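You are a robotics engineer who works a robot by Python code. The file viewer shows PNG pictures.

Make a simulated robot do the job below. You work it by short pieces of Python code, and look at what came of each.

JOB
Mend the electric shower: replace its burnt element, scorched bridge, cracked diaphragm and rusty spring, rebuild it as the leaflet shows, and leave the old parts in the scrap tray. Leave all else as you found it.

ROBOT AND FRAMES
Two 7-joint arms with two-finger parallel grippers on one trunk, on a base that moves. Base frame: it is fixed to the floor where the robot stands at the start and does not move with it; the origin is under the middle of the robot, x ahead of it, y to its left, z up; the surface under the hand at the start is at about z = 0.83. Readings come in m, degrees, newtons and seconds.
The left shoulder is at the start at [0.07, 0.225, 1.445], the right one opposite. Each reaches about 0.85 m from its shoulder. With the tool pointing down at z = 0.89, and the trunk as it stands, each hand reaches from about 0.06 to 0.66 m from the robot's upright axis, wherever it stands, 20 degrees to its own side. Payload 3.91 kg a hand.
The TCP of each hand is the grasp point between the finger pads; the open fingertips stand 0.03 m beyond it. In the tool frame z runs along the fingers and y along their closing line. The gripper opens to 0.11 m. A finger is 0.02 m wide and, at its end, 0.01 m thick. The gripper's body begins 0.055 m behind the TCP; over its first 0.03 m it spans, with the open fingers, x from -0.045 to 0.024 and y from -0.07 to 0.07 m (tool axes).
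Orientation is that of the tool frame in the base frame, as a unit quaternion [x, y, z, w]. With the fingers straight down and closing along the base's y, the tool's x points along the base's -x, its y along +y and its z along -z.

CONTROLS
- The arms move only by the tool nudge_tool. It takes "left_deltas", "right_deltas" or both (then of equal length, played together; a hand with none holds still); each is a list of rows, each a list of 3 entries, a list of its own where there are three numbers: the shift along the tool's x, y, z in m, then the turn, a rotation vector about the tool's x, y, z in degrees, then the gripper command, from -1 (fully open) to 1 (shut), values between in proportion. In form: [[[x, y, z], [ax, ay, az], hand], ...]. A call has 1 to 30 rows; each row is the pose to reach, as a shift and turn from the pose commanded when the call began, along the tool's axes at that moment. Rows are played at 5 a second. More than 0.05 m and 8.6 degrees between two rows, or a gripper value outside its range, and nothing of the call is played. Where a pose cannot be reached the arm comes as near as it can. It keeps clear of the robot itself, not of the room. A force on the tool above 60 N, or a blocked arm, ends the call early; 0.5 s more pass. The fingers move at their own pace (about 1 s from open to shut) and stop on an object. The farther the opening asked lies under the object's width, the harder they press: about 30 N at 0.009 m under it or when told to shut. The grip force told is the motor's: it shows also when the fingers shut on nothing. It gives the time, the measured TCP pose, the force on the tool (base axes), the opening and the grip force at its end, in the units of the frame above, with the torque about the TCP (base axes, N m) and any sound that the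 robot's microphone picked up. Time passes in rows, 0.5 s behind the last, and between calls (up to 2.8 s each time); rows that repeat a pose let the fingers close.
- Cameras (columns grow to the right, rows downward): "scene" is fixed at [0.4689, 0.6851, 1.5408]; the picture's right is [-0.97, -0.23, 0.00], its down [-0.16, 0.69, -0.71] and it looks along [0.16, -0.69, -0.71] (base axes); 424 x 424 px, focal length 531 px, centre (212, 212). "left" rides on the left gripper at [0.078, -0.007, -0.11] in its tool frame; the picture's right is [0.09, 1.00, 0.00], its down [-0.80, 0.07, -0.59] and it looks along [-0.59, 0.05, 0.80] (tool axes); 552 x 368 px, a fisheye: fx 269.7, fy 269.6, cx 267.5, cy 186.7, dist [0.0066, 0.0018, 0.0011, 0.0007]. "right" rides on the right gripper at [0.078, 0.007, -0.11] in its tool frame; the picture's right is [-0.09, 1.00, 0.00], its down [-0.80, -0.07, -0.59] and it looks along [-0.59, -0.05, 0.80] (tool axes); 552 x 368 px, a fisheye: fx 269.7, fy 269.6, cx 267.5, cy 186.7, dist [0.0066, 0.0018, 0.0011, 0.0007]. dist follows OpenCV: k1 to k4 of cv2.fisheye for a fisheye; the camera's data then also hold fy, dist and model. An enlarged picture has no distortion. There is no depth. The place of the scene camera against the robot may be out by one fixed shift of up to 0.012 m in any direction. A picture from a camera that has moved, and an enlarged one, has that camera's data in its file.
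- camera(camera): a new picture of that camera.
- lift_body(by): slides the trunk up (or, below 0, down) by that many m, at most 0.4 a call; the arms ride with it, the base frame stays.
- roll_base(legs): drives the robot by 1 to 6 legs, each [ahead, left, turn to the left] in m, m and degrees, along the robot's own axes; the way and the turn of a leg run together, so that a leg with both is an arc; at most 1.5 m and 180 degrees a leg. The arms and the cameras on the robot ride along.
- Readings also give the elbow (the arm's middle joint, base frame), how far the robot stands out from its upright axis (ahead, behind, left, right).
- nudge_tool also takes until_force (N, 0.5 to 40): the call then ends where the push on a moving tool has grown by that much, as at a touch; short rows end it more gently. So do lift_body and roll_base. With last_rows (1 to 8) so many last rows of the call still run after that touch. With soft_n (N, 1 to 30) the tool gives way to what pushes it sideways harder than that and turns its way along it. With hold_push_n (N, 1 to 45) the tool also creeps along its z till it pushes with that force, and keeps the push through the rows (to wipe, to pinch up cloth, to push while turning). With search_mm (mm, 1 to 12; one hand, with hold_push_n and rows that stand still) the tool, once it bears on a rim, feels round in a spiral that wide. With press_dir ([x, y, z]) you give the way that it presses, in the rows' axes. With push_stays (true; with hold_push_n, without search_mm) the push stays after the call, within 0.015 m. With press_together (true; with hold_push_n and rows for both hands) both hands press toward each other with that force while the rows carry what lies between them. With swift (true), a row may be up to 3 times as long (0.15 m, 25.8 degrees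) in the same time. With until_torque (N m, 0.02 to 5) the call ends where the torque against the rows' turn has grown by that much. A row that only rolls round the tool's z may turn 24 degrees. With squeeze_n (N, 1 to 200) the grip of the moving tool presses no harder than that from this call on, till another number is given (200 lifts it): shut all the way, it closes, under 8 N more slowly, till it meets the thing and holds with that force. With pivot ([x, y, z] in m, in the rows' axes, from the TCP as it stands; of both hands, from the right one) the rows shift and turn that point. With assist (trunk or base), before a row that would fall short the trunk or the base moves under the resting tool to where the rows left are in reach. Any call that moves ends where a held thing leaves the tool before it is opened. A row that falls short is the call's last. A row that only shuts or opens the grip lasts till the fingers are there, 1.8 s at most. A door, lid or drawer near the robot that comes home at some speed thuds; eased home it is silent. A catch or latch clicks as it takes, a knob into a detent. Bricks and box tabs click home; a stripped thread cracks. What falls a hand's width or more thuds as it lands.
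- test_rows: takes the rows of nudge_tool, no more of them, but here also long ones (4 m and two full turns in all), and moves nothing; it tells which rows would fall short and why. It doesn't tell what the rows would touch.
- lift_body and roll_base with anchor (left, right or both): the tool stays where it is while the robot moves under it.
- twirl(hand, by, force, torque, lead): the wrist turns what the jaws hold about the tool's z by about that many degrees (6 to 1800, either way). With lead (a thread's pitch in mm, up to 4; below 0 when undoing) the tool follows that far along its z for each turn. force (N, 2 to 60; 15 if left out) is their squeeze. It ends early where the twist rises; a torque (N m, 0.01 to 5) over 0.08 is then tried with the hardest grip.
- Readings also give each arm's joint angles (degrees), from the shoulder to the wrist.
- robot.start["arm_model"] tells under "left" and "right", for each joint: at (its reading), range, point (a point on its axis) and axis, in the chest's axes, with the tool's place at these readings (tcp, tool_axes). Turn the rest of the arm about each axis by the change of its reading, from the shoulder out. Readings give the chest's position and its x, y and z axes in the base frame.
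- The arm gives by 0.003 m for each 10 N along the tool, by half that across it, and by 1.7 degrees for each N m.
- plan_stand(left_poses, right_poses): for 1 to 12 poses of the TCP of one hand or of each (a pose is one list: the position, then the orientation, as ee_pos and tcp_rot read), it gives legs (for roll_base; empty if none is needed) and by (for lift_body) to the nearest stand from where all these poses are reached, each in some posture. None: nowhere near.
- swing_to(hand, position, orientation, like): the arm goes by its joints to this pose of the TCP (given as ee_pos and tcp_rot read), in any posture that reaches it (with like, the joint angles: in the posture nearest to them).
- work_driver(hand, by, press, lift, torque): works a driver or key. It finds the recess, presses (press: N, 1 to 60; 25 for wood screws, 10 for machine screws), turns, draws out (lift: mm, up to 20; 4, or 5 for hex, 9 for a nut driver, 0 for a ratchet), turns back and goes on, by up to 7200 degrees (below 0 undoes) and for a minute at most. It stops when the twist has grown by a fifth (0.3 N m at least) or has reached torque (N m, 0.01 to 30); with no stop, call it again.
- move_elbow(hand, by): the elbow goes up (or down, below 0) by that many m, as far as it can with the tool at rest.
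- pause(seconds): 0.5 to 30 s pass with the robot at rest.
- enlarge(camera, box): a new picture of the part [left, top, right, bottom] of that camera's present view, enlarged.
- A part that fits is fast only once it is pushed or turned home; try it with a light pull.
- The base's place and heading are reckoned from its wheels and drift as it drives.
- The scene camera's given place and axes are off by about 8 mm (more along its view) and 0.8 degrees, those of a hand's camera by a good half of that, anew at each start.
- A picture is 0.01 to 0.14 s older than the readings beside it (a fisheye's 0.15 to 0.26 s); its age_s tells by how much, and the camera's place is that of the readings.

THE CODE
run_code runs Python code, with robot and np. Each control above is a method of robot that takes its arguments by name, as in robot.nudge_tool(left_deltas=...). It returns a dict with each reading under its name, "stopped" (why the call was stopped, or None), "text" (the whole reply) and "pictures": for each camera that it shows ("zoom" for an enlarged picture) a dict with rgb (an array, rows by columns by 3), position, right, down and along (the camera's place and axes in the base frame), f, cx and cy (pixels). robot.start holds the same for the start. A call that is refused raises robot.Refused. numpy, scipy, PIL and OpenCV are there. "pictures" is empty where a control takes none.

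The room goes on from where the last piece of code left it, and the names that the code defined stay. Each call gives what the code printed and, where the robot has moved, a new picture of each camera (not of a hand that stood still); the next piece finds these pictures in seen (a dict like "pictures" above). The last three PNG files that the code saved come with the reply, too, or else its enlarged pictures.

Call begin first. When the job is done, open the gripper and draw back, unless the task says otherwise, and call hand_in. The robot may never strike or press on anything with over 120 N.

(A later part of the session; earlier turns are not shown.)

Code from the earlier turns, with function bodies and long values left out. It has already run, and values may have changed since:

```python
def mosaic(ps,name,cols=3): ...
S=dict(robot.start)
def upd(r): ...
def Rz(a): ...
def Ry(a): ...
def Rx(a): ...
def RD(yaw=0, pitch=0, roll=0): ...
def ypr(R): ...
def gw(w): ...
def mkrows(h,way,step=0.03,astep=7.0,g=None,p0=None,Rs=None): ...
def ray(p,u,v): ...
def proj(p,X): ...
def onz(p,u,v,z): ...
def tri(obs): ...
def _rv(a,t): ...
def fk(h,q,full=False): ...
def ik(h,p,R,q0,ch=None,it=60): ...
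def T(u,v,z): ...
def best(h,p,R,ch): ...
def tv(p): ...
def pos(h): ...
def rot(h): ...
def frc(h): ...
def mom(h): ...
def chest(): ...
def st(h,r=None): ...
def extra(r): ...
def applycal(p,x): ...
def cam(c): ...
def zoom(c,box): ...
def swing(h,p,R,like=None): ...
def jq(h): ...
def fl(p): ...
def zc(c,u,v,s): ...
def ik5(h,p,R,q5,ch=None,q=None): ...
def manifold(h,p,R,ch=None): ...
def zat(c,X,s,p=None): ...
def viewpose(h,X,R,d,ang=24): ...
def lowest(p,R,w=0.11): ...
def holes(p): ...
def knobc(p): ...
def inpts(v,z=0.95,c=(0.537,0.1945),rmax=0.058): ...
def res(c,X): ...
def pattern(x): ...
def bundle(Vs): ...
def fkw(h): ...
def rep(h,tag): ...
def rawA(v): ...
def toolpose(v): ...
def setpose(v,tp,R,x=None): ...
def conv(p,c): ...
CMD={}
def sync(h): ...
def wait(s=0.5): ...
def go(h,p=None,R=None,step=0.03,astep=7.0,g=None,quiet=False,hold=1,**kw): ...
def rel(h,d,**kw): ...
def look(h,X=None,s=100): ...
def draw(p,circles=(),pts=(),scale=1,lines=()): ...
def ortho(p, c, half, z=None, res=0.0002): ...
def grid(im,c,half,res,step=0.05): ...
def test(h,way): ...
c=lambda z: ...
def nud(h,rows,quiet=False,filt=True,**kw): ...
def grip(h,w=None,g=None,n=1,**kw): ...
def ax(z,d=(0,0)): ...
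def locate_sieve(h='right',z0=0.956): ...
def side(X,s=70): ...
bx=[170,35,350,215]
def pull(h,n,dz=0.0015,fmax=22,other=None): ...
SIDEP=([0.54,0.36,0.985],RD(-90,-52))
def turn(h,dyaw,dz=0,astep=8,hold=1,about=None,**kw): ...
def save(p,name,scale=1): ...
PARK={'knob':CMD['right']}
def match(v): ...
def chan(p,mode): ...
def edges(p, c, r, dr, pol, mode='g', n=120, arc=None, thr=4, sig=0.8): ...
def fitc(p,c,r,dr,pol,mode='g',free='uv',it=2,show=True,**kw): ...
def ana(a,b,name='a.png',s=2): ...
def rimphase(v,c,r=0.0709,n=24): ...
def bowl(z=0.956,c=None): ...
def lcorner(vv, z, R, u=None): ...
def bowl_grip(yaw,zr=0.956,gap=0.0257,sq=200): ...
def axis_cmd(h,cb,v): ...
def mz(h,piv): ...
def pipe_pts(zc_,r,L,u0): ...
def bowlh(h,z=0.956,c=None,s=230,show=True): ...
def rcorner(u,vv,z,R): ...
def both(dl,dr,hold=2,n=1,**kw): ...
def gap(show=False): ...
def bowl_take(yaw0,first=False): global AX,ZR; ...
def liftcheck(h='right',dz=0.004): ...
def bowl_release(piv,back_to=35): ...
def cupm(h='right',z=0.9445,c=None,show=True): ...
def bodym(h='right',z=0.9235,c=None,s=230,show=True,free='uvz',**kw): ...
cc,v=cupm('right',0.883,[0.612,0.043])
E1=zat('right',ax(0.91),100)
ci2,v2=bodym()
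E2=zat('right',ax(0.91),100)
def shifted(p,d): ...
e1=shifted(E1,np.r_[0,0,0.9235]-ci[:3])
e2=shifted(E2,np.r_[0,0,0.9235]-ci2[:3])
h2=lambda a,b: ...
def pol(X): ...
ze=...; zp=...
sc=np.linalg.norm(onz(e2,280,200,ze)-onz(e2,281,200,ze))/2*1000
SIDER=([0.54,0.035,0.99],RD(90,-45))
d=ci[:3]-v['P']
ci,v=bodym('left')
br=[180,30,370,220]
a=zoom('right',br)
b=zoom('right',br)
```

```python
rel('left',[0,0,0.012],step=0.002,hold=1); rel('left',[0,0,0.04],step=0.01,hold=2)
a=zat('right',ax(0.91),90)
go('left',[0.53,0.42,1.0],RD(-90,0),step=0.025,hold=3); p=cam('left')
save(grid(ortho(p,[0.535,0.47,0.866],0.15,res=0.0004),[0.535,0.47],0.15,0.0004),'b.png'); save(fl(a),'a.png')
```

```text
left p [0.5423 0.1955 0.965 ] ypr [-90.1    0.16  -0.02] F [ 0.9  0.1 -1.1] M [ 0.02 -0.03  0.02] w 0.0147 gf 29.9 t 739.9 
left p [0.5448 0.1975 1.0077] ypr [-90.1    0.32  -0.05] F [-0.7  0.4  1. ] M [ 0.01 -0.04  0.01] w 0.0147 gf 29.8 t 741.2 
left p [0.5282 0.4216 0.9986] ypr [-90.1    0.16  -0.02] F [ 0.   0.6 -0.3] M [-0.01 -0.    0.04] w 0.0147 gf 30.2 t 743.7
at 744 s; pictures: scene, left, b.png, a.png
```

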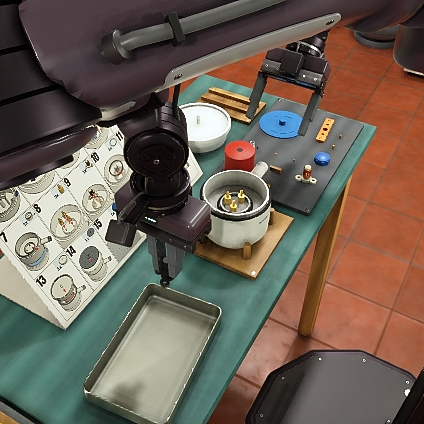

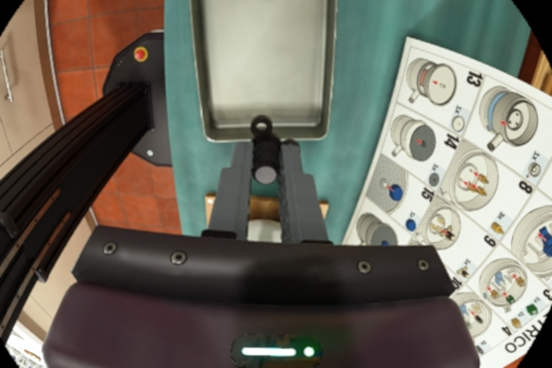

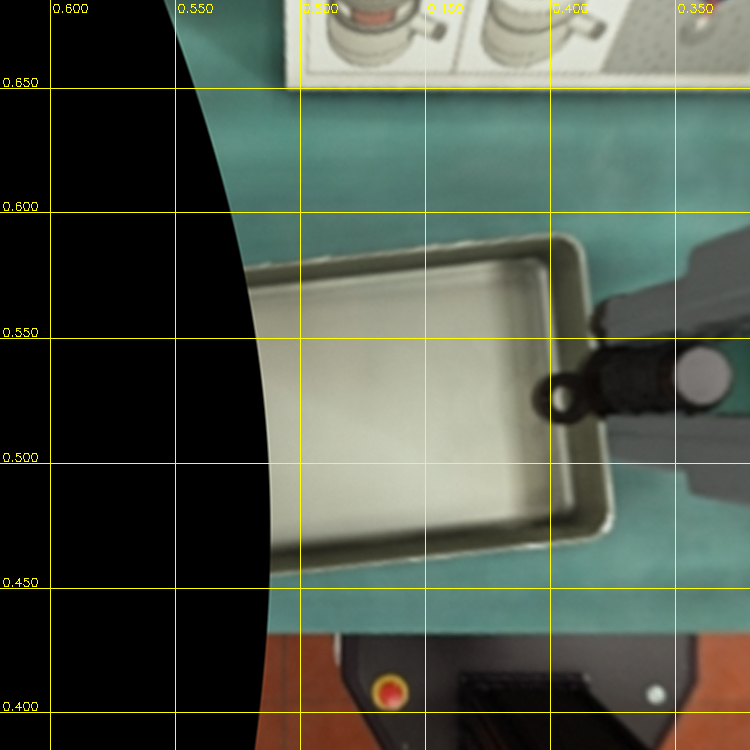

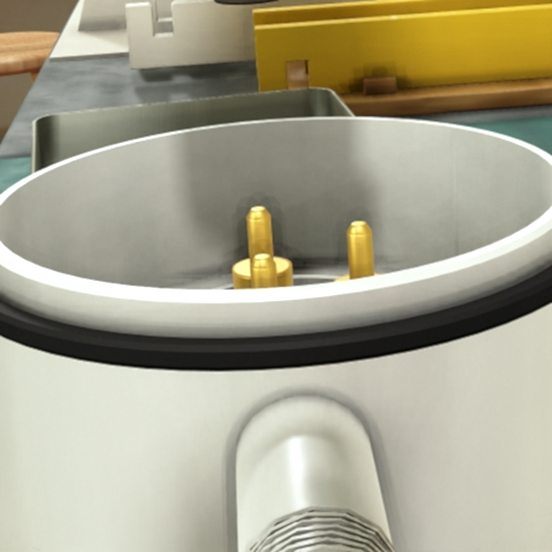

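```python
go('left',[0.535,0.545,0.96],RD(-90,0),step=0.025,hold=3); p2=cam('left')
print('tray corner',tri([(p,*proj(p,[0.468,0.385,0.866])),(p2,*proj(p2,[0.468,0.385,0.866]))])[0])
save(grid(ortho(p2,[0.535,0.5,0.862],0.15,res=0.0004),[0.535,0.5],0.15,0.0004),'b.png'); jq('left')
```

```text
left p [0.5336 0.544  0.9601] ypr [-90.1    0.16  -0.02] F [-0.2  0.1 -0.4] M [0.04 0.   0.  ] w 0.0147 gf 29.8 t 746.2 
tray corner [0.468 0.385 0.866]
left q [78.8, 73.3, -124.0, 107.9, -47.3, -15.7, 29.6] elbow [0.3732 0.694  1.4152]
at 746 s; pictures: scene, left, b.png
```

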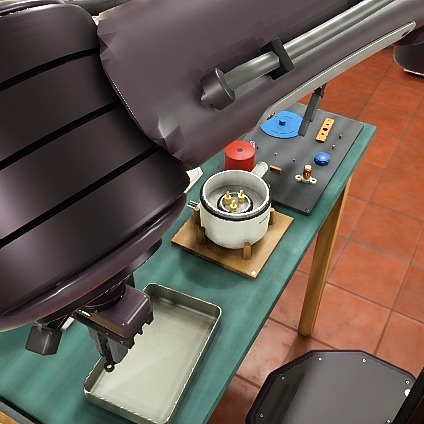

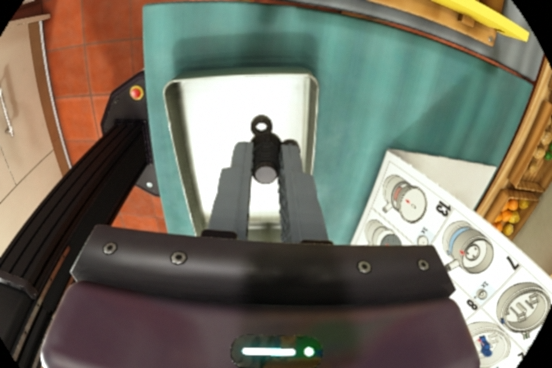

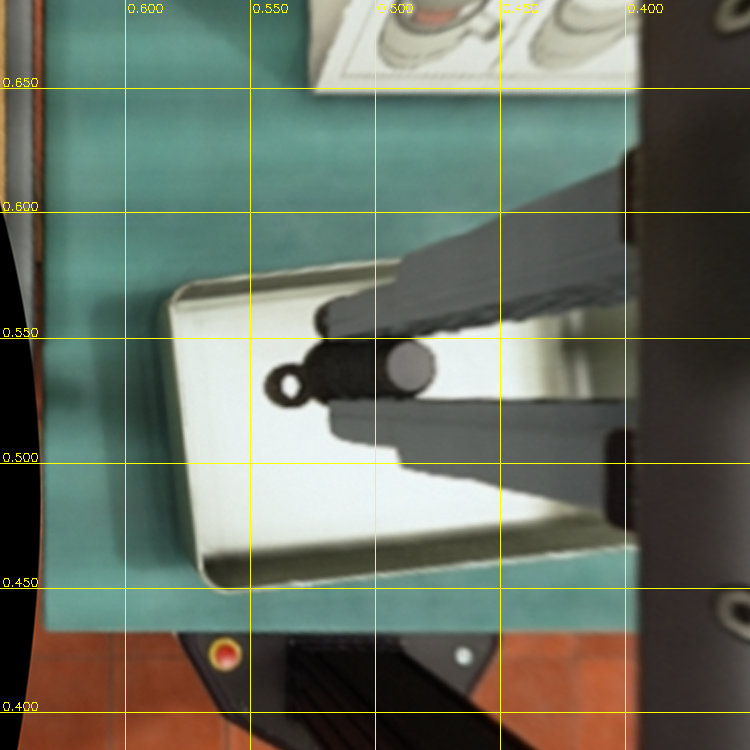

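```python
go('left',[0.535,0.543,0.89],RD(-90,0),step=0.015,hold=1)
r=go('left',[0.535,0.543,0.86],RD(-90,0),step=0.0015,until_force=2.5); wait(0.5); st('left')
grip('left',w=0.028,n=3); rel('left',[0,0,0.05],step=0.012,hold=2); save(cam('left'),'a.png',1.5)
go('left',[0.53,0.42,1.02],RD(-90,0),g=-1); go('left',*SIDEP,hold=1)
```

```text
left p [0.5341 0.5427 0.8897] ypr [-89.6   -0.32   0.04] F [ 0.6  0.1 -0.5] M [ 0.03 -0.03  0.02] w 0.0146 gf 29.9 t 747.5 
  >> stopped in row 17 (left hand): the force on the tool changed by as much as was asked; the commanded pose now lies on the row's line, as far along as the tool got
left p [0.5343 0.542  0.8673] ypr [-89.6   -0.39   0.14] F [ 0.2  1.3 -0.4] M [-0.01  0.03 -0.01] w 0.0146 gf 30.2 t 751.4 STOP stopped in row 17 (left hand): the force on the tool changed by as much as was asked; the commanded pose now lies on the row's line, as far along as the tool got
left p [0.5342 0.542  0.8674] ypr [-89.6   -0.39   0.14] F [ 0.9  0.2 -0.3] M [ 0.01  0.   -0.01] w 0.0146 gf 29.9 t 752.0 
left p [0.5338 0.5423 0.8671] ypr [-90.1   -0.41  -0.02] F [-0.4  0.6 -0.2] M [-0.01 -0.   -0.03] w 0.0286 gf 0.1 t 753.1 
left p [0.535  0.542  0.9185] ypr [-90.1   -0.41  -0.02] F [-0.4 -0.7  0. ] M [-0.02  0.03  0.01] w 0.0286 gf 0.0 t 754.6 
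left p [0.5313 0.4191 1.0188] ypr [-90.1    0.18   0.14] F [-0.  -0.2  0.8] M [-0.03 -0.03 -0.03] w 0.1099 gf 0.1 t 756.4 
left p [0.5403 0.3615 0.9847] ypr [-90.03 -51.93  -0.52] F [ 0.4  0.2 -0.1] M [0.02 0.01 0.  ] w 0.1099 gf 0.0 t 758.5
at 758 s; pictures: scene, left, a.png
```

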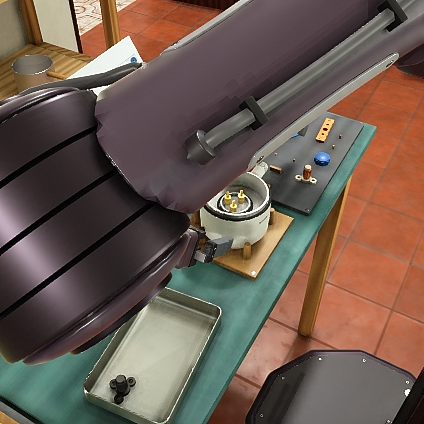

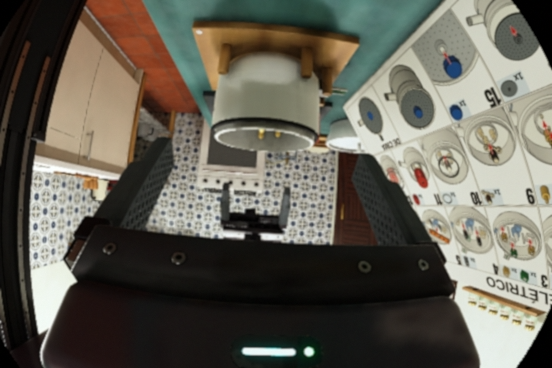

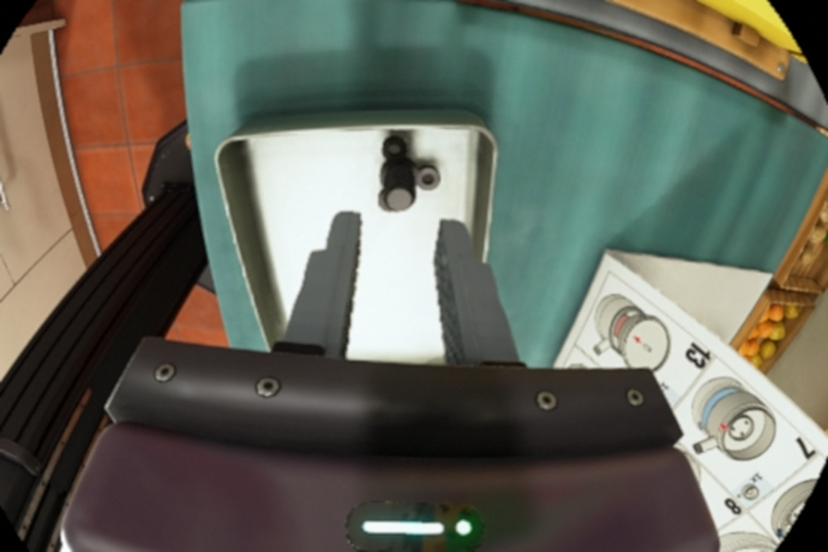

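```python
go('right',[0.54,0.12,1.02],RD(90,0),g=gw(0.07)); go('right',ax(0.975),RD(90),hold=3)
ci,v=bodym(); AX=ci[:2].copy(); F1=shifted(zat('right',ax(0.895),110),np.r_[0,0,0.9235]-ci[:3])
go('right',ax(0.975,(0,-0.02)),RD(90,-18),hold=3); ci,v=bodym(); F2=shifted(zat('right',ax(0.895),100),np.r_[0,0,0.9235]-ci[:3])
cs=[([0,0,0.897],0.0232),([0,0,0.897],0.0265),([0,0,0.890],0.0325),([0,0,0.888],0.0535)]
save(draw(F1,cs,scale=2),'a.png'); save(draw(F2,cs,scale=2),'b.png')
```

```text
right p [0.5401 0.1218 1.0195] ypr [90.06  0.16 -0.02] F [ 0.5 -0.3 -1.3] M [-0.01  0.01 -0.01] w 0.0701 gf 0.0 t 760.5 
right p [0.5406 0.1963 0.975 ] ypr [90.06  0.16 -0.02] F [-0.3 -0.1  0.4] M [ 0.01 -0.02 -0.01] w 0.0701 gf 0.0 t 762.5 
  circle [0.5419 0.1965 0.9246 0.0535] rel [  1.29  -0.07 -50.33] n 75 / 78 rms 0.07
right p [0.5417 0.1773 0.9756] ypr [ 90.21 -17.99  -0.05] F [-1.   0.2  0. ] M [ 0.02 -0.   -0.01] w 0.0701 gf 0.1 t 763.7 
  circle [0.5432 0.1971 0.9239 0.0535] rel [  1.39  20.09 -51.73] n 99 / 99 rms 0.08
at 764 s; pictures: scene, right, a.png, b.png
```

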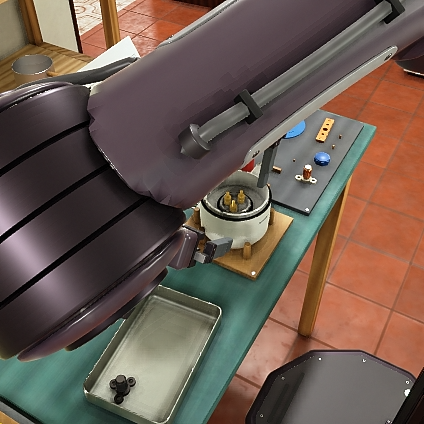

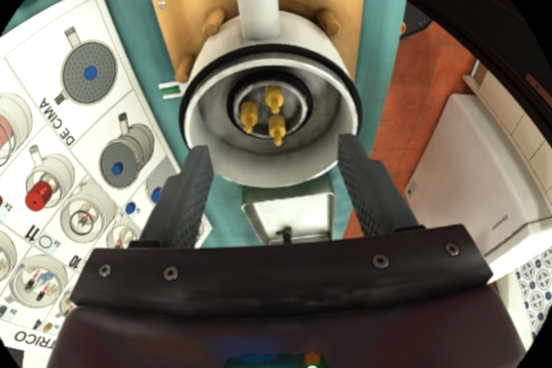

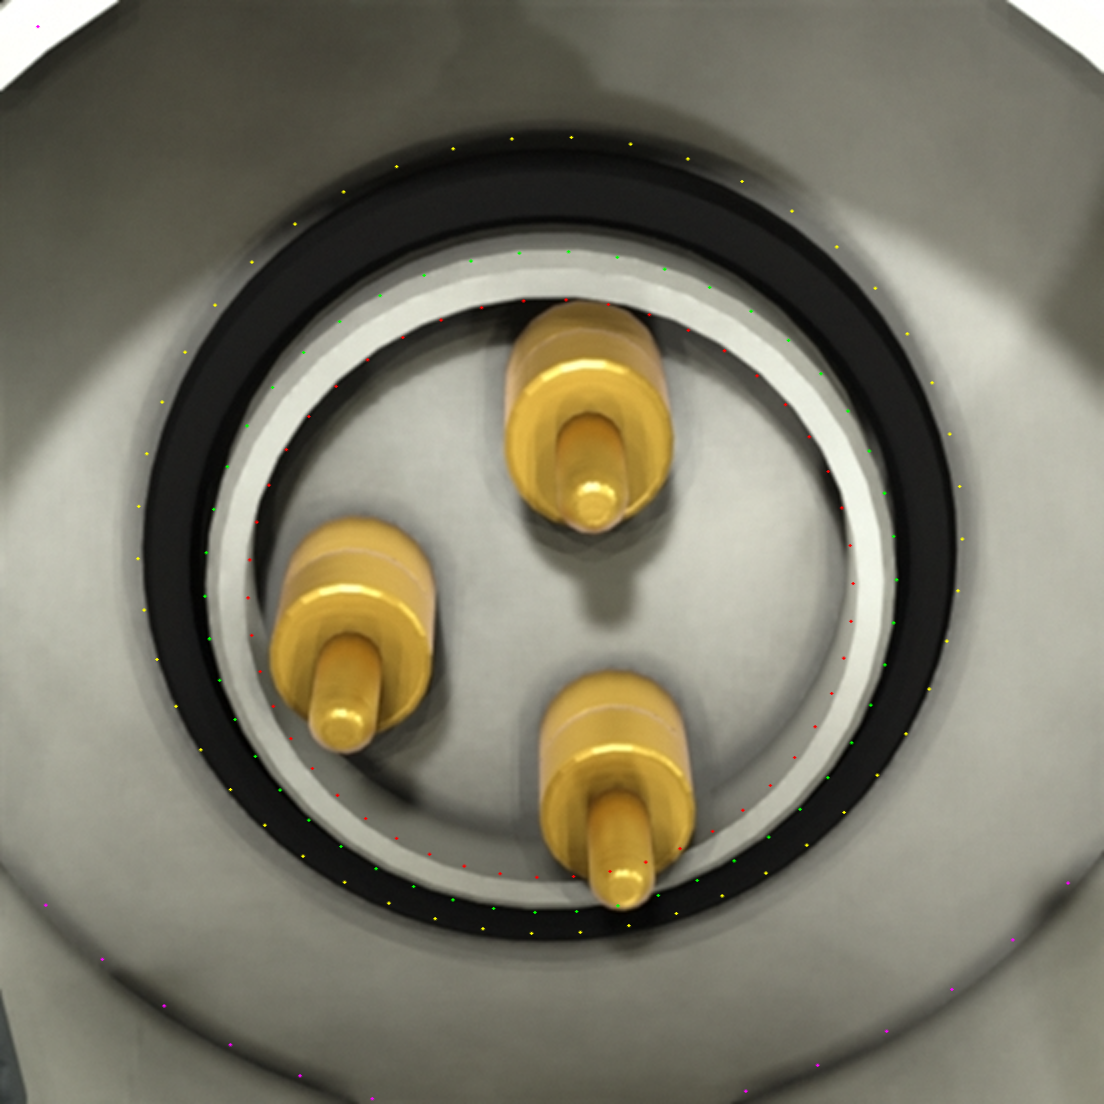

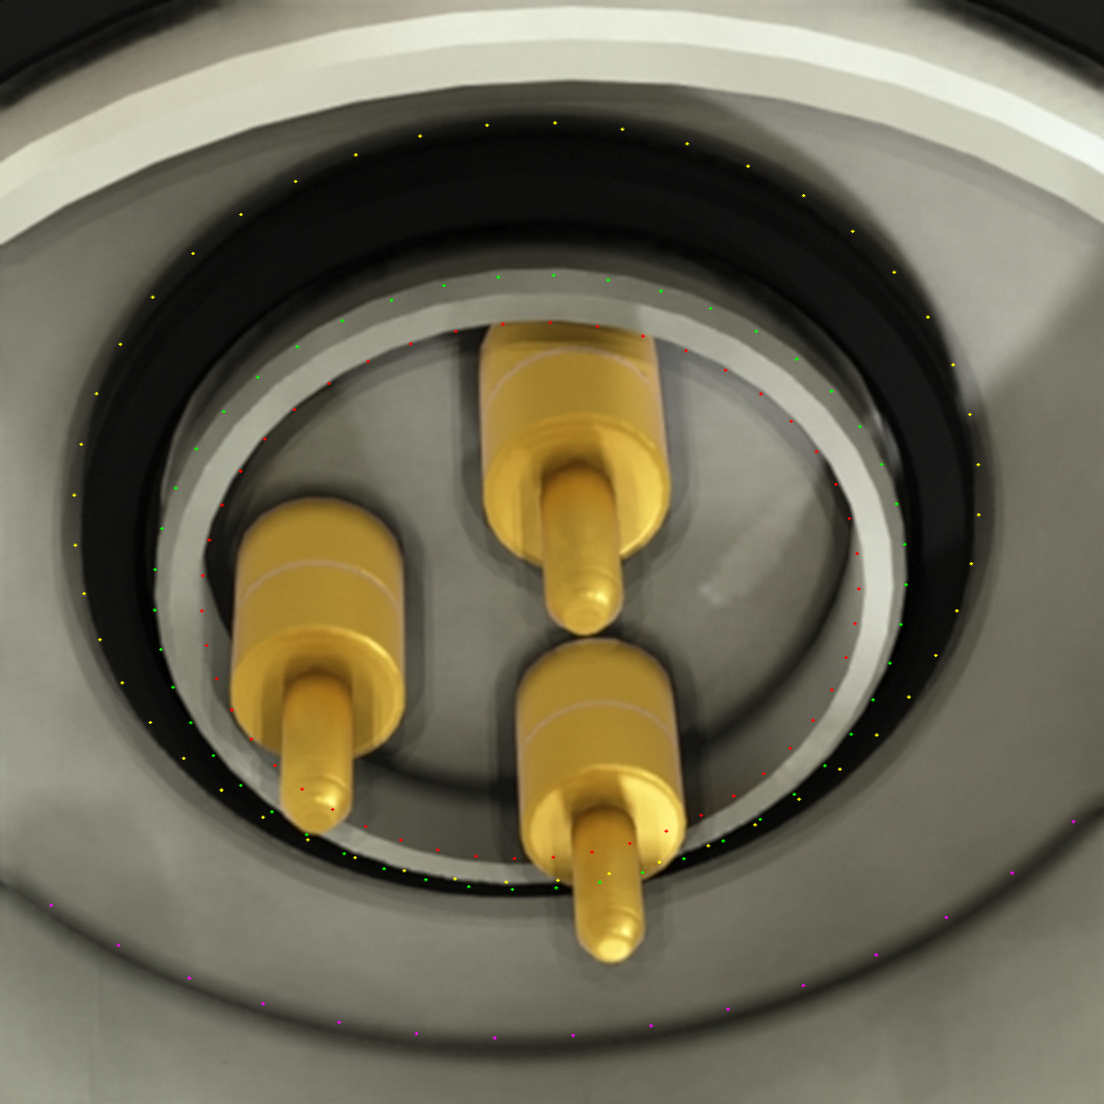

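```python
go('right',ax(0.95),RD(90),g=gw(0.062),hold=3); ci,v=bodym(); d=ci[:3]-v['P']
rel('right',d+[0,0,0.004],step=0.006,hold=3); ci,v=bodym(); d=ci[:3]-v['P']; AX=ci[:2].copy()
rel('right',[d[0],d[1],0],hold=1,quiet=True)
r=rel('right',[0,0,-0.009],step=0.001,until_force=2.5); wait(0.5); ci,v=bodym()
grip('right',g=1,n=3); ci,v=bodym()
a=zoom('left',bx); pull('right',4,fmax=6); b=zoom('left',bx); ana(a,b,s=1.6); save(zat('right',ax(0.895),160),'b.png')
```

```text
right p [0.5431 0.195  0.9504] ypr [90.15  0.    0.  ] F [ 1.3 -0.1  1.1] M [ 0.03  0.01 -0.03] w 0.0622 gf 0.0 t 765.2 
  circle [0.5424 0.1974 0.9249 0.0535] rel [  0.49   1.81 -25.93] n 87 / 91 rms 0.04
right p [0.5413 0.1971 0.9296] ypr [90.15 -0.16  0.02] F [-0.1 -0.   0.6] M [ 0.01 -0.01 -0.03] w 0.0622 gf 0.0 t 766.6 
  circle [0.5428 0.1961 0.9256 0.0535] rel [ 1.28 -0.95 -4.11] n 79 / 83 rms 0.08
  >> stopped in row 6 (right hand): the force on the tool changed by as much as was asked; the commanded pose now lies on the row's line, as far along as the tool got
right p [0.5439 0.1956 0.9235] ypr [89.99 -0.25 -0.05] F [ 0.9 -0.4  0. ] M [ 0.02 -0.01  0.04] w 0.0622 gf 0.1 t 768.9 STOP stopped in row 6 (right hand): the force on the tool changed by as much as was asked; the commanded pose now lies on the row's line, as far along as the tool got
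  circle [0.5426 0.196  0.9238 0.0535] rel [-0.92 -0.36  0.35] n 70 / 77 rms 0.05
right p [0.5423 0.1964 0.9228] ypr [90.15  0.09  0.07] F [ 0.3  0.1 -0.4] M [-0.03  0.04  0.04] w 0.0515 gf 29.5 t 770.6 
  circle [0.5427 0.1963 0.9238 0.0535] rel [0.25 0.15 0.6 ] n 69 / 74 rms 0.07
0 z 0.9230 F [-0.1  0.4 -3.2] M [-0.01  0.07 -0.02] w 0.0515 
1 z 0.9256 F [-2.4 -0.5 -3.4] M [-0.05  0.16  0.03] w 0.0515 
2 z 0.9279 F [-2.2 -0.4 -5.1] M [-0.01  0.12 -0.01] w 0.0515 
3 z 0.9305 F [-2.1 -0.4 -5.2] M [ 0.05  0.17 -0.01] w 0.0515
at 773 s; pictures: scene, right, a.png, b.png
```

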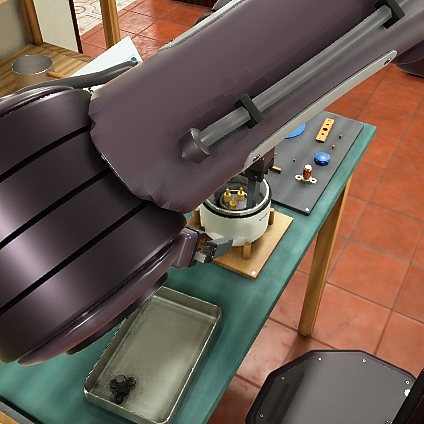

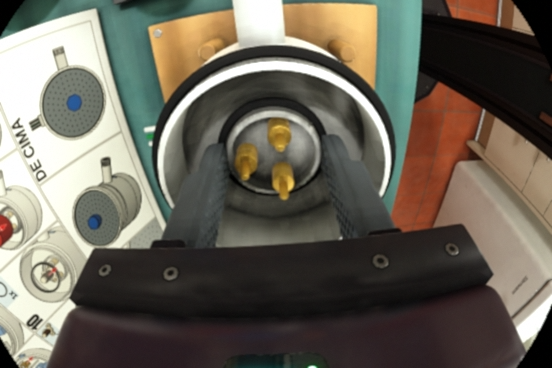

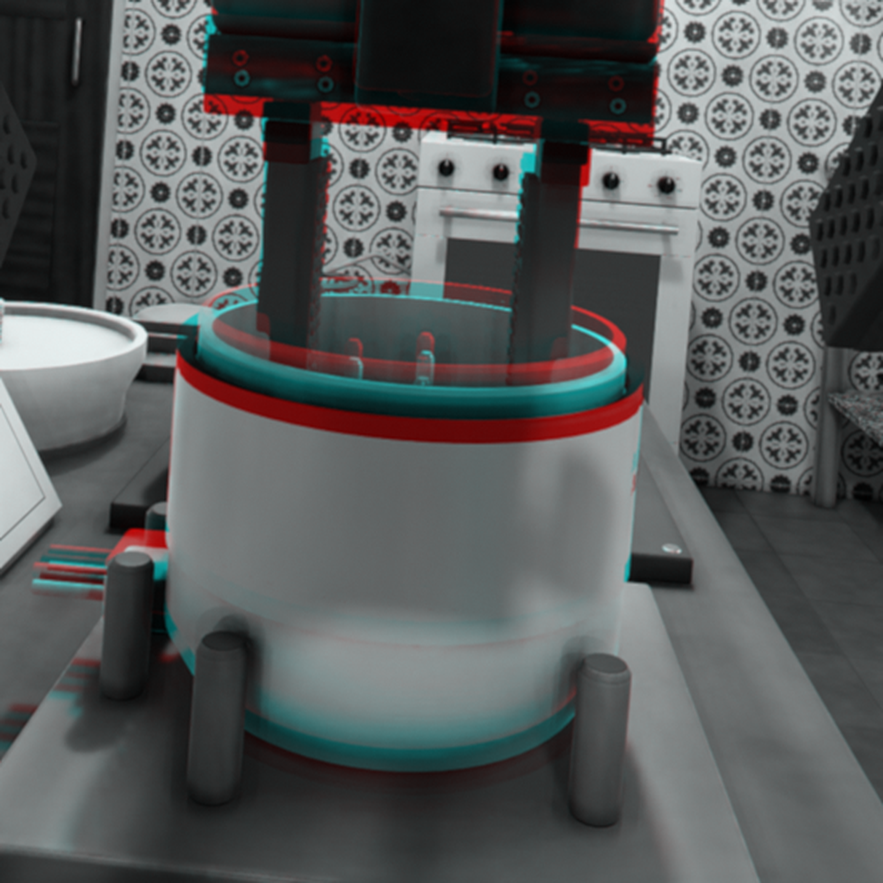

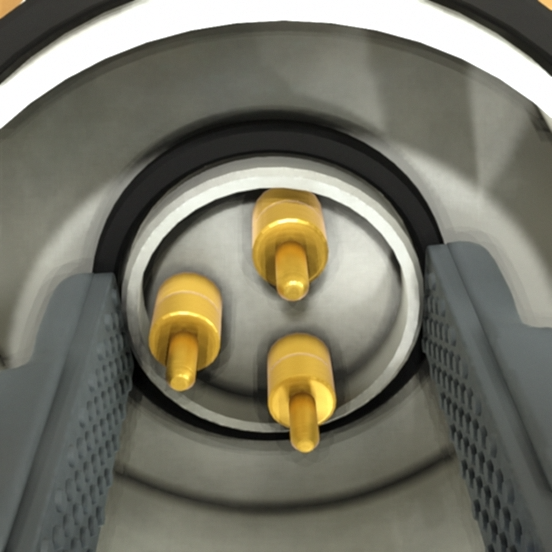

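```python
rel('right',[0,0,-0.0062],step=0.002,hold=2); ci,v=bodym(); AX=ci[:2].copy()
RL=RD(-90,-42); p1=lcorner(AX[1]+0.06,0.89,RL); print(p1)
go('left',p1+[0,0.03,0.02],RL,step=0.015,g=-1); go('left',p1,RL,step=0.01,hold=3); jq('left')
vl=zoom('left',[140,20,390,240])
pg=[ax(0.864,(s*0.0474,0.0474)) for s in(-1,1)]
save(fl(dict(rgb=draw(vl,[(ax(0.862),0.060),(ax(0.8705),0.0615),(pg[0],0.006),(pg[1],0.006)],scale=2))),'a.png')
```

```text
right p [0.5417 0.1958 0.9239] ypr [90.31  0.18  0.14] F [-0.6 -0.7 -3.4] M [-0.07  0.01 -0.04] w 0.0515 gf 29.9 t 774.7 
  circle [0.5423 0.1962 0.9243 0.0535] rel [0.08 0.17 0.66] n 70 / 73 rms 0.06
[0.5423 0.2831 0.9049]
left p [0.5403 0.3138 0.9254] ypr [-90.2  -41.91   0.02] F [0.3 0.1 0.6] M [-0.01 -0.01 -0.02] w 0.1099 gf 0.1 t 776.8 
left p [0.5419 0.2839 0.9051] ypr [-90.14 -41.86   0.08] F [-0.1  0.6 -0.3] M [ 0.01 -0.01 -0.02] w 0.1099 gf 0.1 t 778.3 
left q [52.9, 50.1, -111.5, 95.1, -15.4, 7.9, 33.2] elbow [0.4373 0.6294 1.3162]
at 778 s; pictures: scene, right, left, a.png
```

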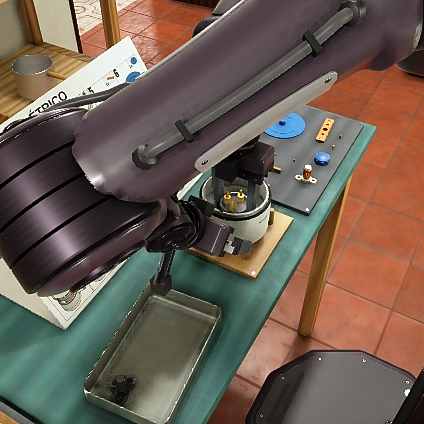

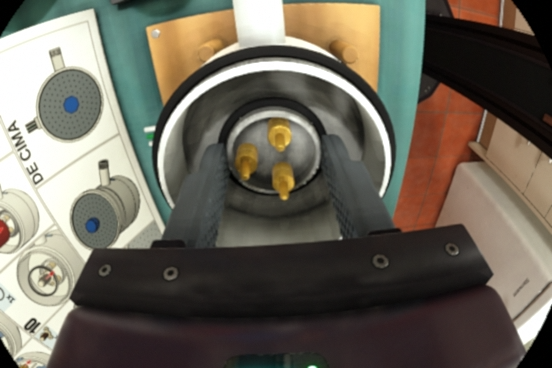

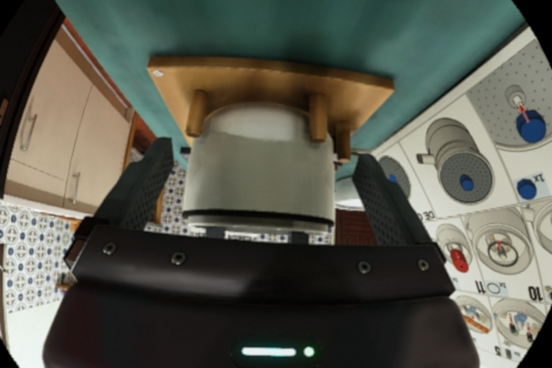

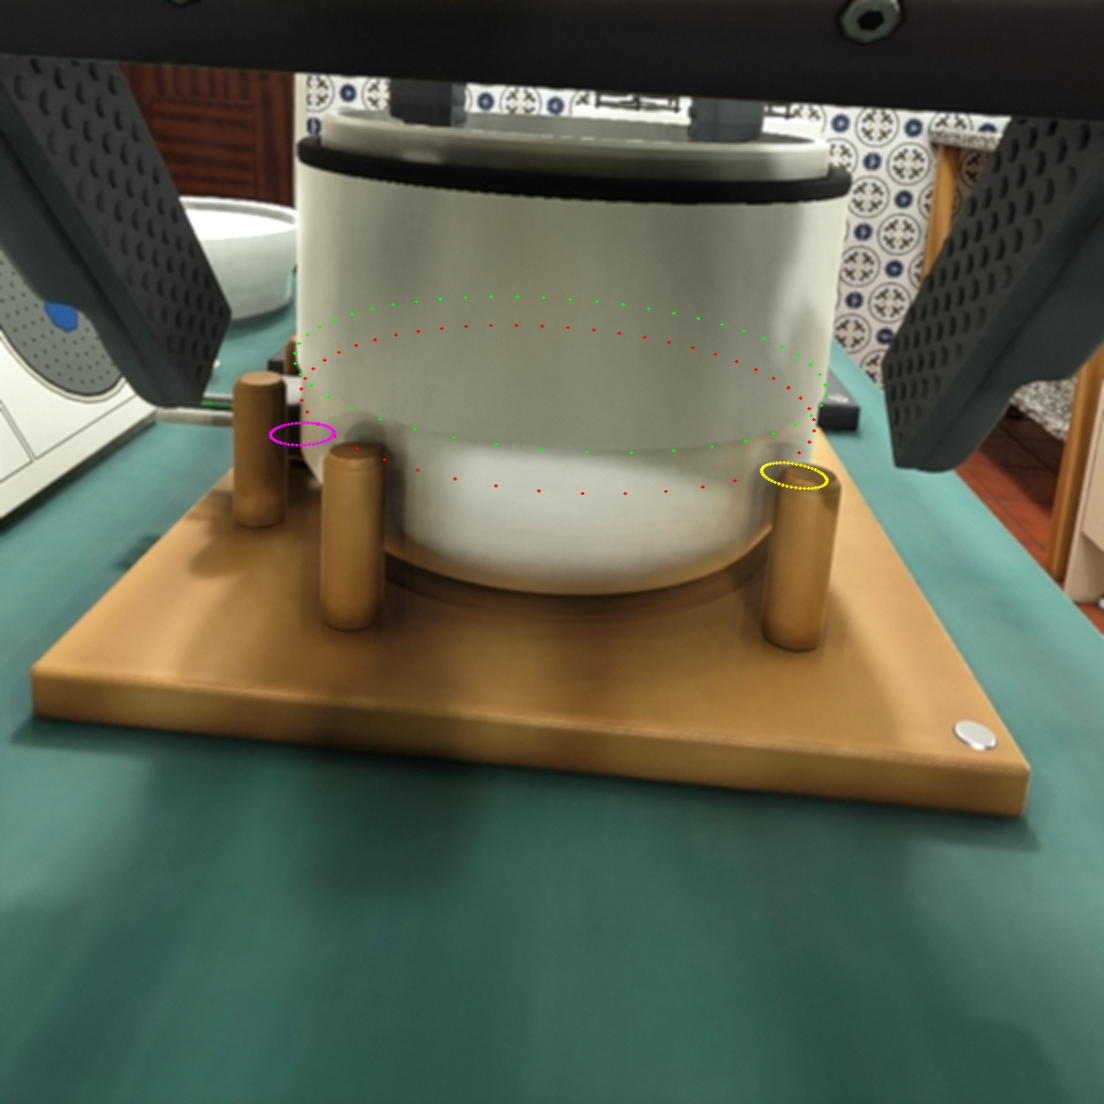

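```python
rel('right',[-0.0027,-0.001,0],hold=2); rel('right',[0,0,-0.0012],hold=2); ci,v=bodym(); AX=ci[:2].copy()
p2=lcorner(AX[1]+0.062,0.8625,RL,AX[0]-0.0003); go('left',p2,RL,step=0.006,hold=2,until_force=5)
vl=zoom('left',[140,20,390,240]); save(fl(vl),'a.png',1.5)
if not S['stopped']:
    r=rel('left',[0,-0.042,0],step=0.0015,until_force=4); wait(0.5); st('left'); st('right')
    print(CMD['left'][0]+RL@np.array([-0.01,0,0.029])-ax(0))
save(fl(zoom('left',[140,20,390,240])),'b.png',1.8)
```

```text
right p [0.5402 0.1954 0.9257] ypr [90.31  0.09  0.07] F [ 1.2 -0.8 -2.6] M [ 0.01  0.01 -0.04] w 0.0515 gf 29.2 t 779.0 
right p [0.54   0.1953 0.9257] ypr [90.15  0.    0.  ] F [-0.1  1.   2.6] M [ 0.01 -0.04 -0.01] w 0.0515 gf 30.0 t 779.7 
  circle [0.5402 0.1954 0.9254 0.0535] rel [0.13 0.11 0.63] n 72 / 75 rms 0.06
left p [0.5397 0.2852 0.8778] ypr [-90.15 -42.01   0.11] F [ 0.5 -0.2  0.1] M [ 0.   -0.01  0.03] w 0.1099 gf 0.1 t 781.4 
  >> stopped in row 29 (left hand): the force on the tool changed by as much as was asked; the commanded pose now lies on the row's line, as far along as the tool got
left p [0.5403 0.2456 0.8788] ypr [-90.07 -41.9    0.15] F [-0.4 -0.2  0.1] M [-0.   -0.02  0.03] w 0.1099 gf 0.1 t 787.7 STOP stopped in row 29 (left hand): the force on the tool changed by as much as was asked; the commanded pose now lies on the row's line, as far along as the tool got
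left p [0.5403 0.2456 0.8788] ypr [-90.07 -41.9    0.15] F [-0.5  0.9 -0.3] M [-0.02 -0.01 -0.03] w 0.1099 gf 0.0 t 788.2 
right p [0.5401 0.1946 0.9244] ypr [90.15  0.16 -0.02] F [-0.3 -0.2  1.2] M [-0.01 -0.02  0.01] w 0.0515 gf 29.7 t 788.2 
[0.0003 0.0231 0.8637]
at 788 s; pictures: scene, left, a.png, b.png
```

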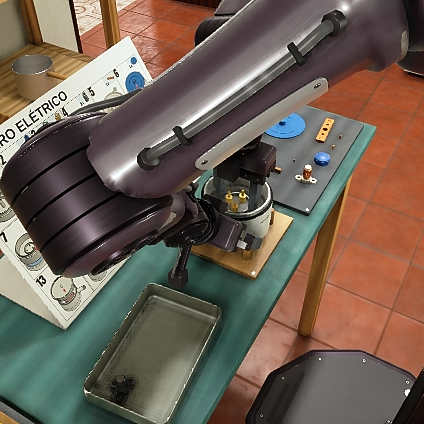

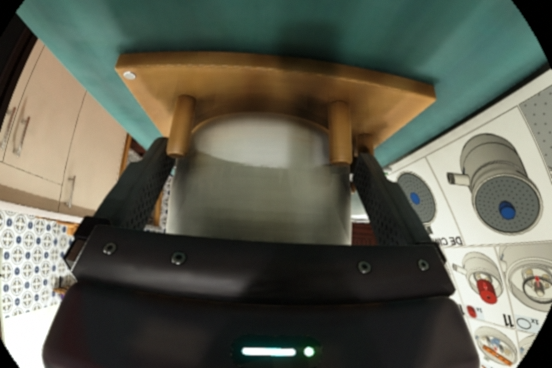

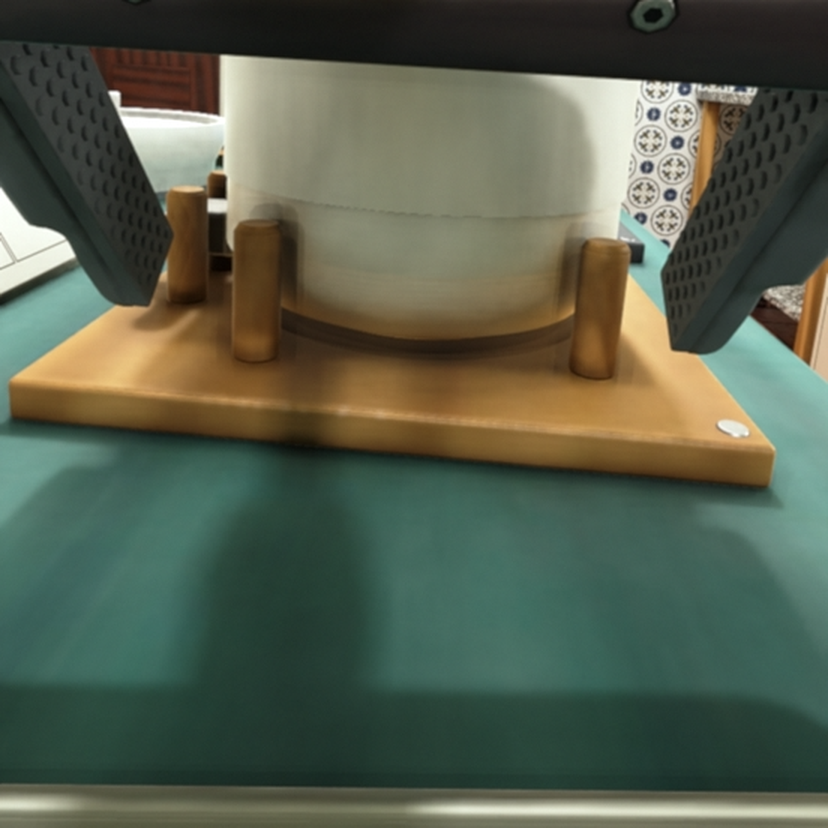

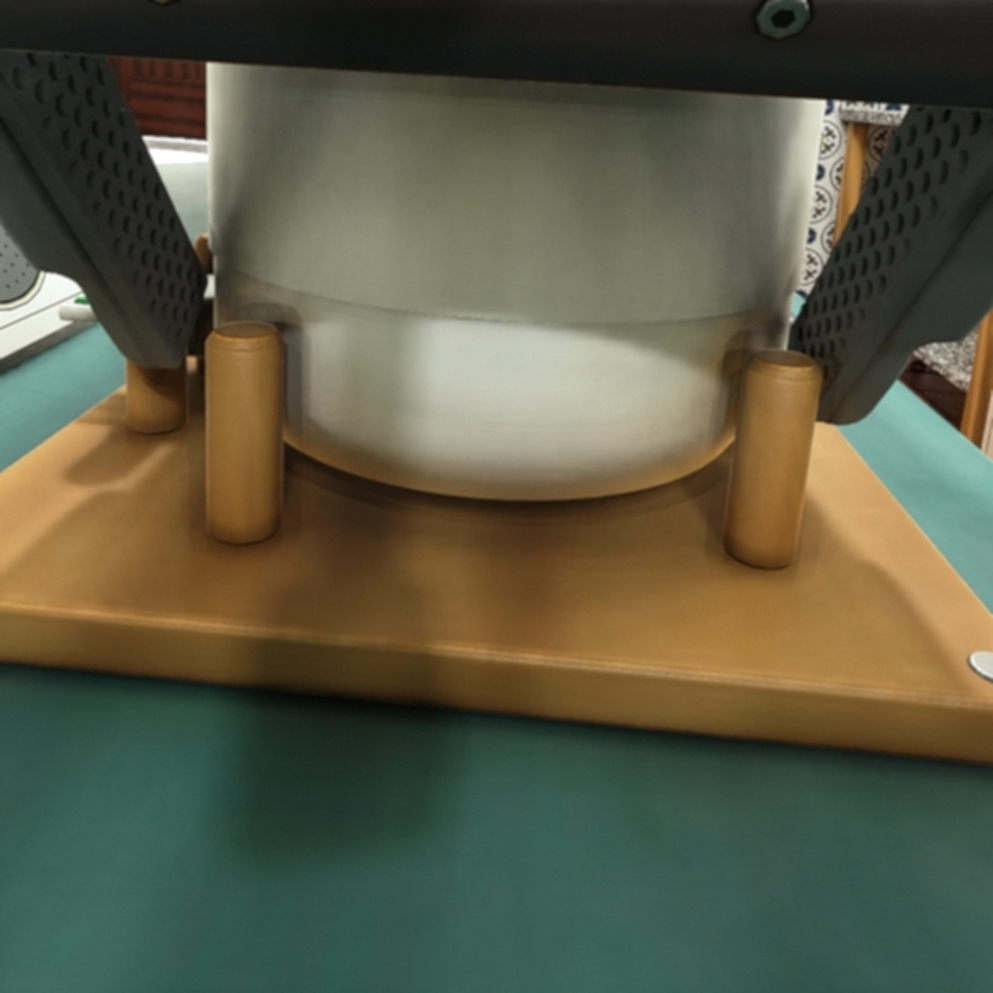

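```python
rel('left',[0,-0.002,0],hold=2)
grip('left',g=gw(0.10),n=3,squeeze_n=25); wait(0.5); st('left'); st('right')
rel('left',[0,0,-0.0015],hold=2)
bl=[140,20,390,240]; a=zoom('left',bl); fp=0
for i in range(10):
    r=both([0,0,-0.0003],[0,0,0.001],hold=1); f=frc('right')[2]
    if r['stopped'] or f<-18 or f>fp+3: break
    fp=f
b=zoom('left',bl); mosaic([fl(a),fl(b)],'a.png',2)
```

```text
left p [0.5404 0.2454 0.8789] ypr [-90.03 -41.84   0.03] F [-0.5  2.4 -0.6] M [ 0.07 -0.01 -0.05] w 0.1099 gf 0.1 t 788.9 
left p [0.5381 0.247  0.8774] ypr [-89.35 -41.61  -0.08] F [-2.7  7.1  1.7] M [0.08 0.04 0.25] w 0.1053 gf 17.6 t 790.4 
left p [0.5381 0.247  0.8774] ypr [-89.35 -41.61  -0.08] F [-3.1  7.2  1.8] M [0.09 0.12 0.27] w 0.1053 gf 17.4 t 790.9 
right p [0.5398 0.1942 0.9244] ypr [90.47  0.16 -0.02] F [-0.5 -2.1 -1.9] M [-0.1   0.03  0.14] w 0.0515 gf 29.4 t 790.9 
left p [0.5381 0.247  0.8773] ypr [-89.51 -41.7    0.08] F [-1.6  8.9  4.6] M [0.06 0.04 0.22] w 0.1052 gf 17.6 t 791.6 
L [0.538  0.2471 0.8773] [-2.1  8.3  3.9] 0.1052 | R [0.5398 0.1943 0.9245] [-1.3 -2.6 -5.6] 0.0515
L [0.538  0.2471 0.8773] [-2.9  8.1  3.9] 0.1052 | R [0.5398 0.1942 0.9245] [-0.1 -2.  -9.9] 0.0515
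L [0.5379 0.2472 0.8774] [-3.   8.1  6.9] 0.105 | R [0.5412 0.1943 0.9247] [ -1.6  -1.6 -12.8] 0.0515
  >> heard: pop
L [0.5378 0.2473 0.8772] [-0.8  9.4  5.8] 0.1046 | R [0.5399 0.1946 0.9292] [-1.2 -1.1 -1.1] 0.0515
at 794 s; pictures: scene, right, left, a.png
```

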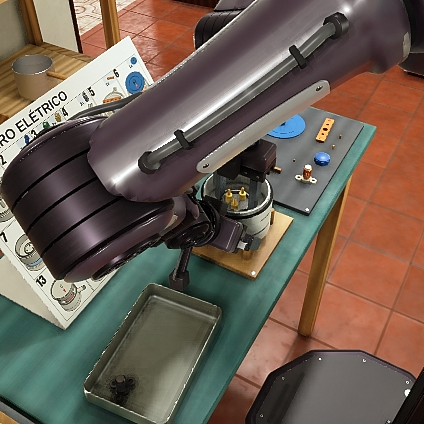

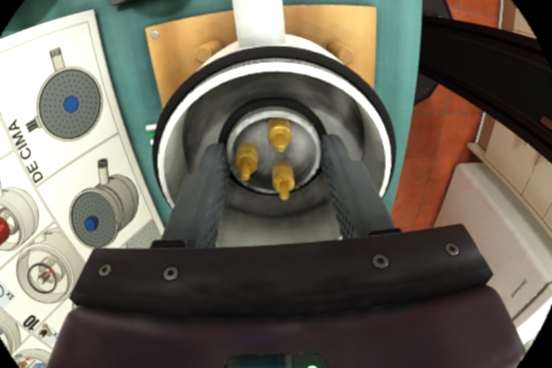

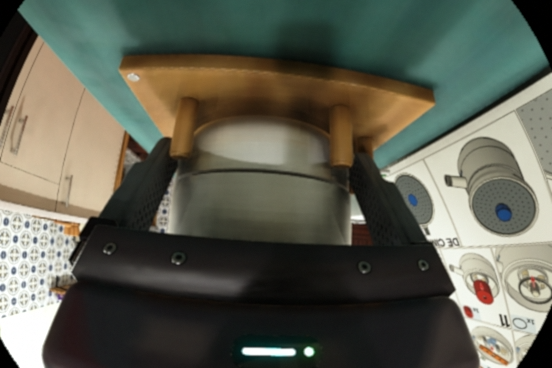

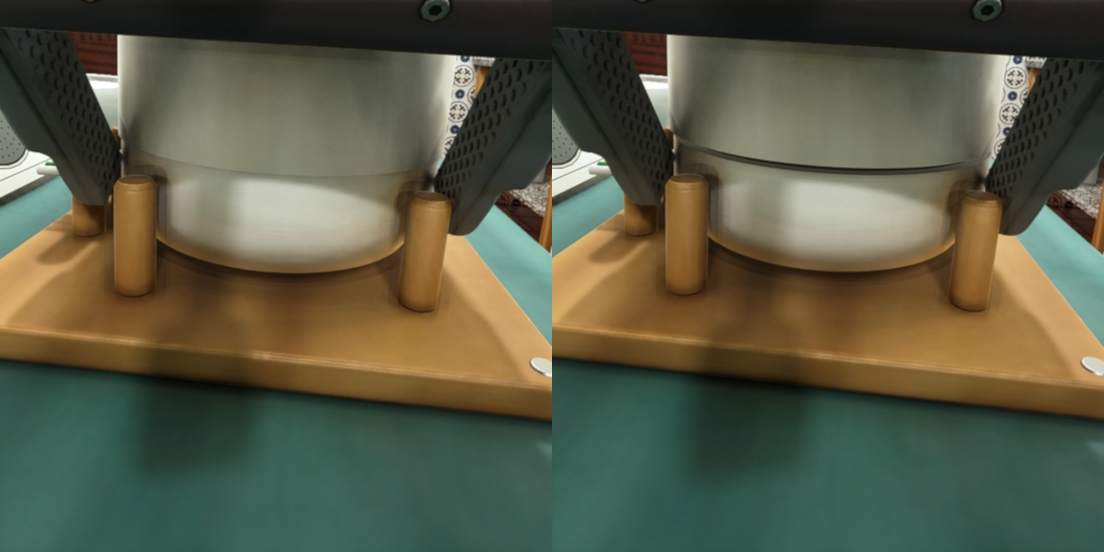

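```python
rel('right',[0,0,0.005],step=0.001,hold=2); ci,v=bodym(z=0.933)
rel('left',[0,0.001,0.002],hold=1); grip('left',g=-1,n=3,squeeze_n=200)
rel('left',[0,0.012,0.004],step=0.003); rel('left',[0,0.035,0.03],step=0.008); go('left',[0.54,0.345,0.95],RD(-90,-48),step=0.015,hold=2); st('right')
bs=[165,40,365,240]; a=zoom('left',bs)
rel('right',[0,0,0.03],step=0.003,hold=2); ci,v=bodym(z=0.963); b=zoom('left',bs); mosaic([fl(a),fl(b)],'a.png',2)
```

```text
right p [0.5399 0.1946 0.9335] ypr [90.15  0.    0.  ] F [ 0.1 -0.1 -2.3] M [ 0.02 -0.04 -0.01] w 0.0515 gf 30.2 t 795.3 
  circle [0.54   0.1952 0.934  0.0535] rel [0.15 0.64 0.71] n 69 / 77 rms 0.08
left p [0.5378 0.2473 0.8772] ypr [-89.31 -41.7    0.  ] F [-2.2  7.1  2.1] M [0.07 0.07 0.3 ] w 0.1046 gf 15.8 t 795.8 
left p [0.5388 0.2498 0.8794] ypr [-88.46 -41.69  -0.14] F [-1.5  0.3  0.5] M [0.   0.   0.02] w 0.1102 gf 0.1 t 797.9 
left p [0.5403 0.2551 0.8813] ypr [-89.68 -42.07   0.02] F [ 0.2  0.1 -0.1] M [ 0.01  0.   -0.02] w 0.1102 gf 0.0 t 800.2 
left p [0.5396 0.2907 0.9109] ypr [-89.68 -42.07   0.02] F [-0.5 -0.  -0.3] M [-0.    0.01 -0.04] w 0.1102 gf 0.0 t 801.8 
left p [0.5394 0.3453 0.9488] ypr [-90.   -47.86  -0.01] F [-1.1  0.3  0. ] M [-0.02 -0.04 -0.01] w 0.1102 gf 0.0 t 803.4 
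right p [0.5411 0.1958 0.9348] ypr [90.15  0.    0.  ] F [ 0.8  0.5 -1.1] M [-0.03  0.    0.02] w 0.0515 gf 30.2 t 803.4 
right p [0.5408 0.1938 0.9628] ypr [90.15  0.    0.  ] F [ 0.7 -0.3 -1.3] M [0.   0.02 0.01] w 0.0515 gf 30.0 t 806.3 
  circle [0.5411 0.1947 0.9637 0.0535] rel [0.11 0.46 0.72] n 62 / 68 rms 0.11
at 806 s; pictures: scene, right, left, a.png
```

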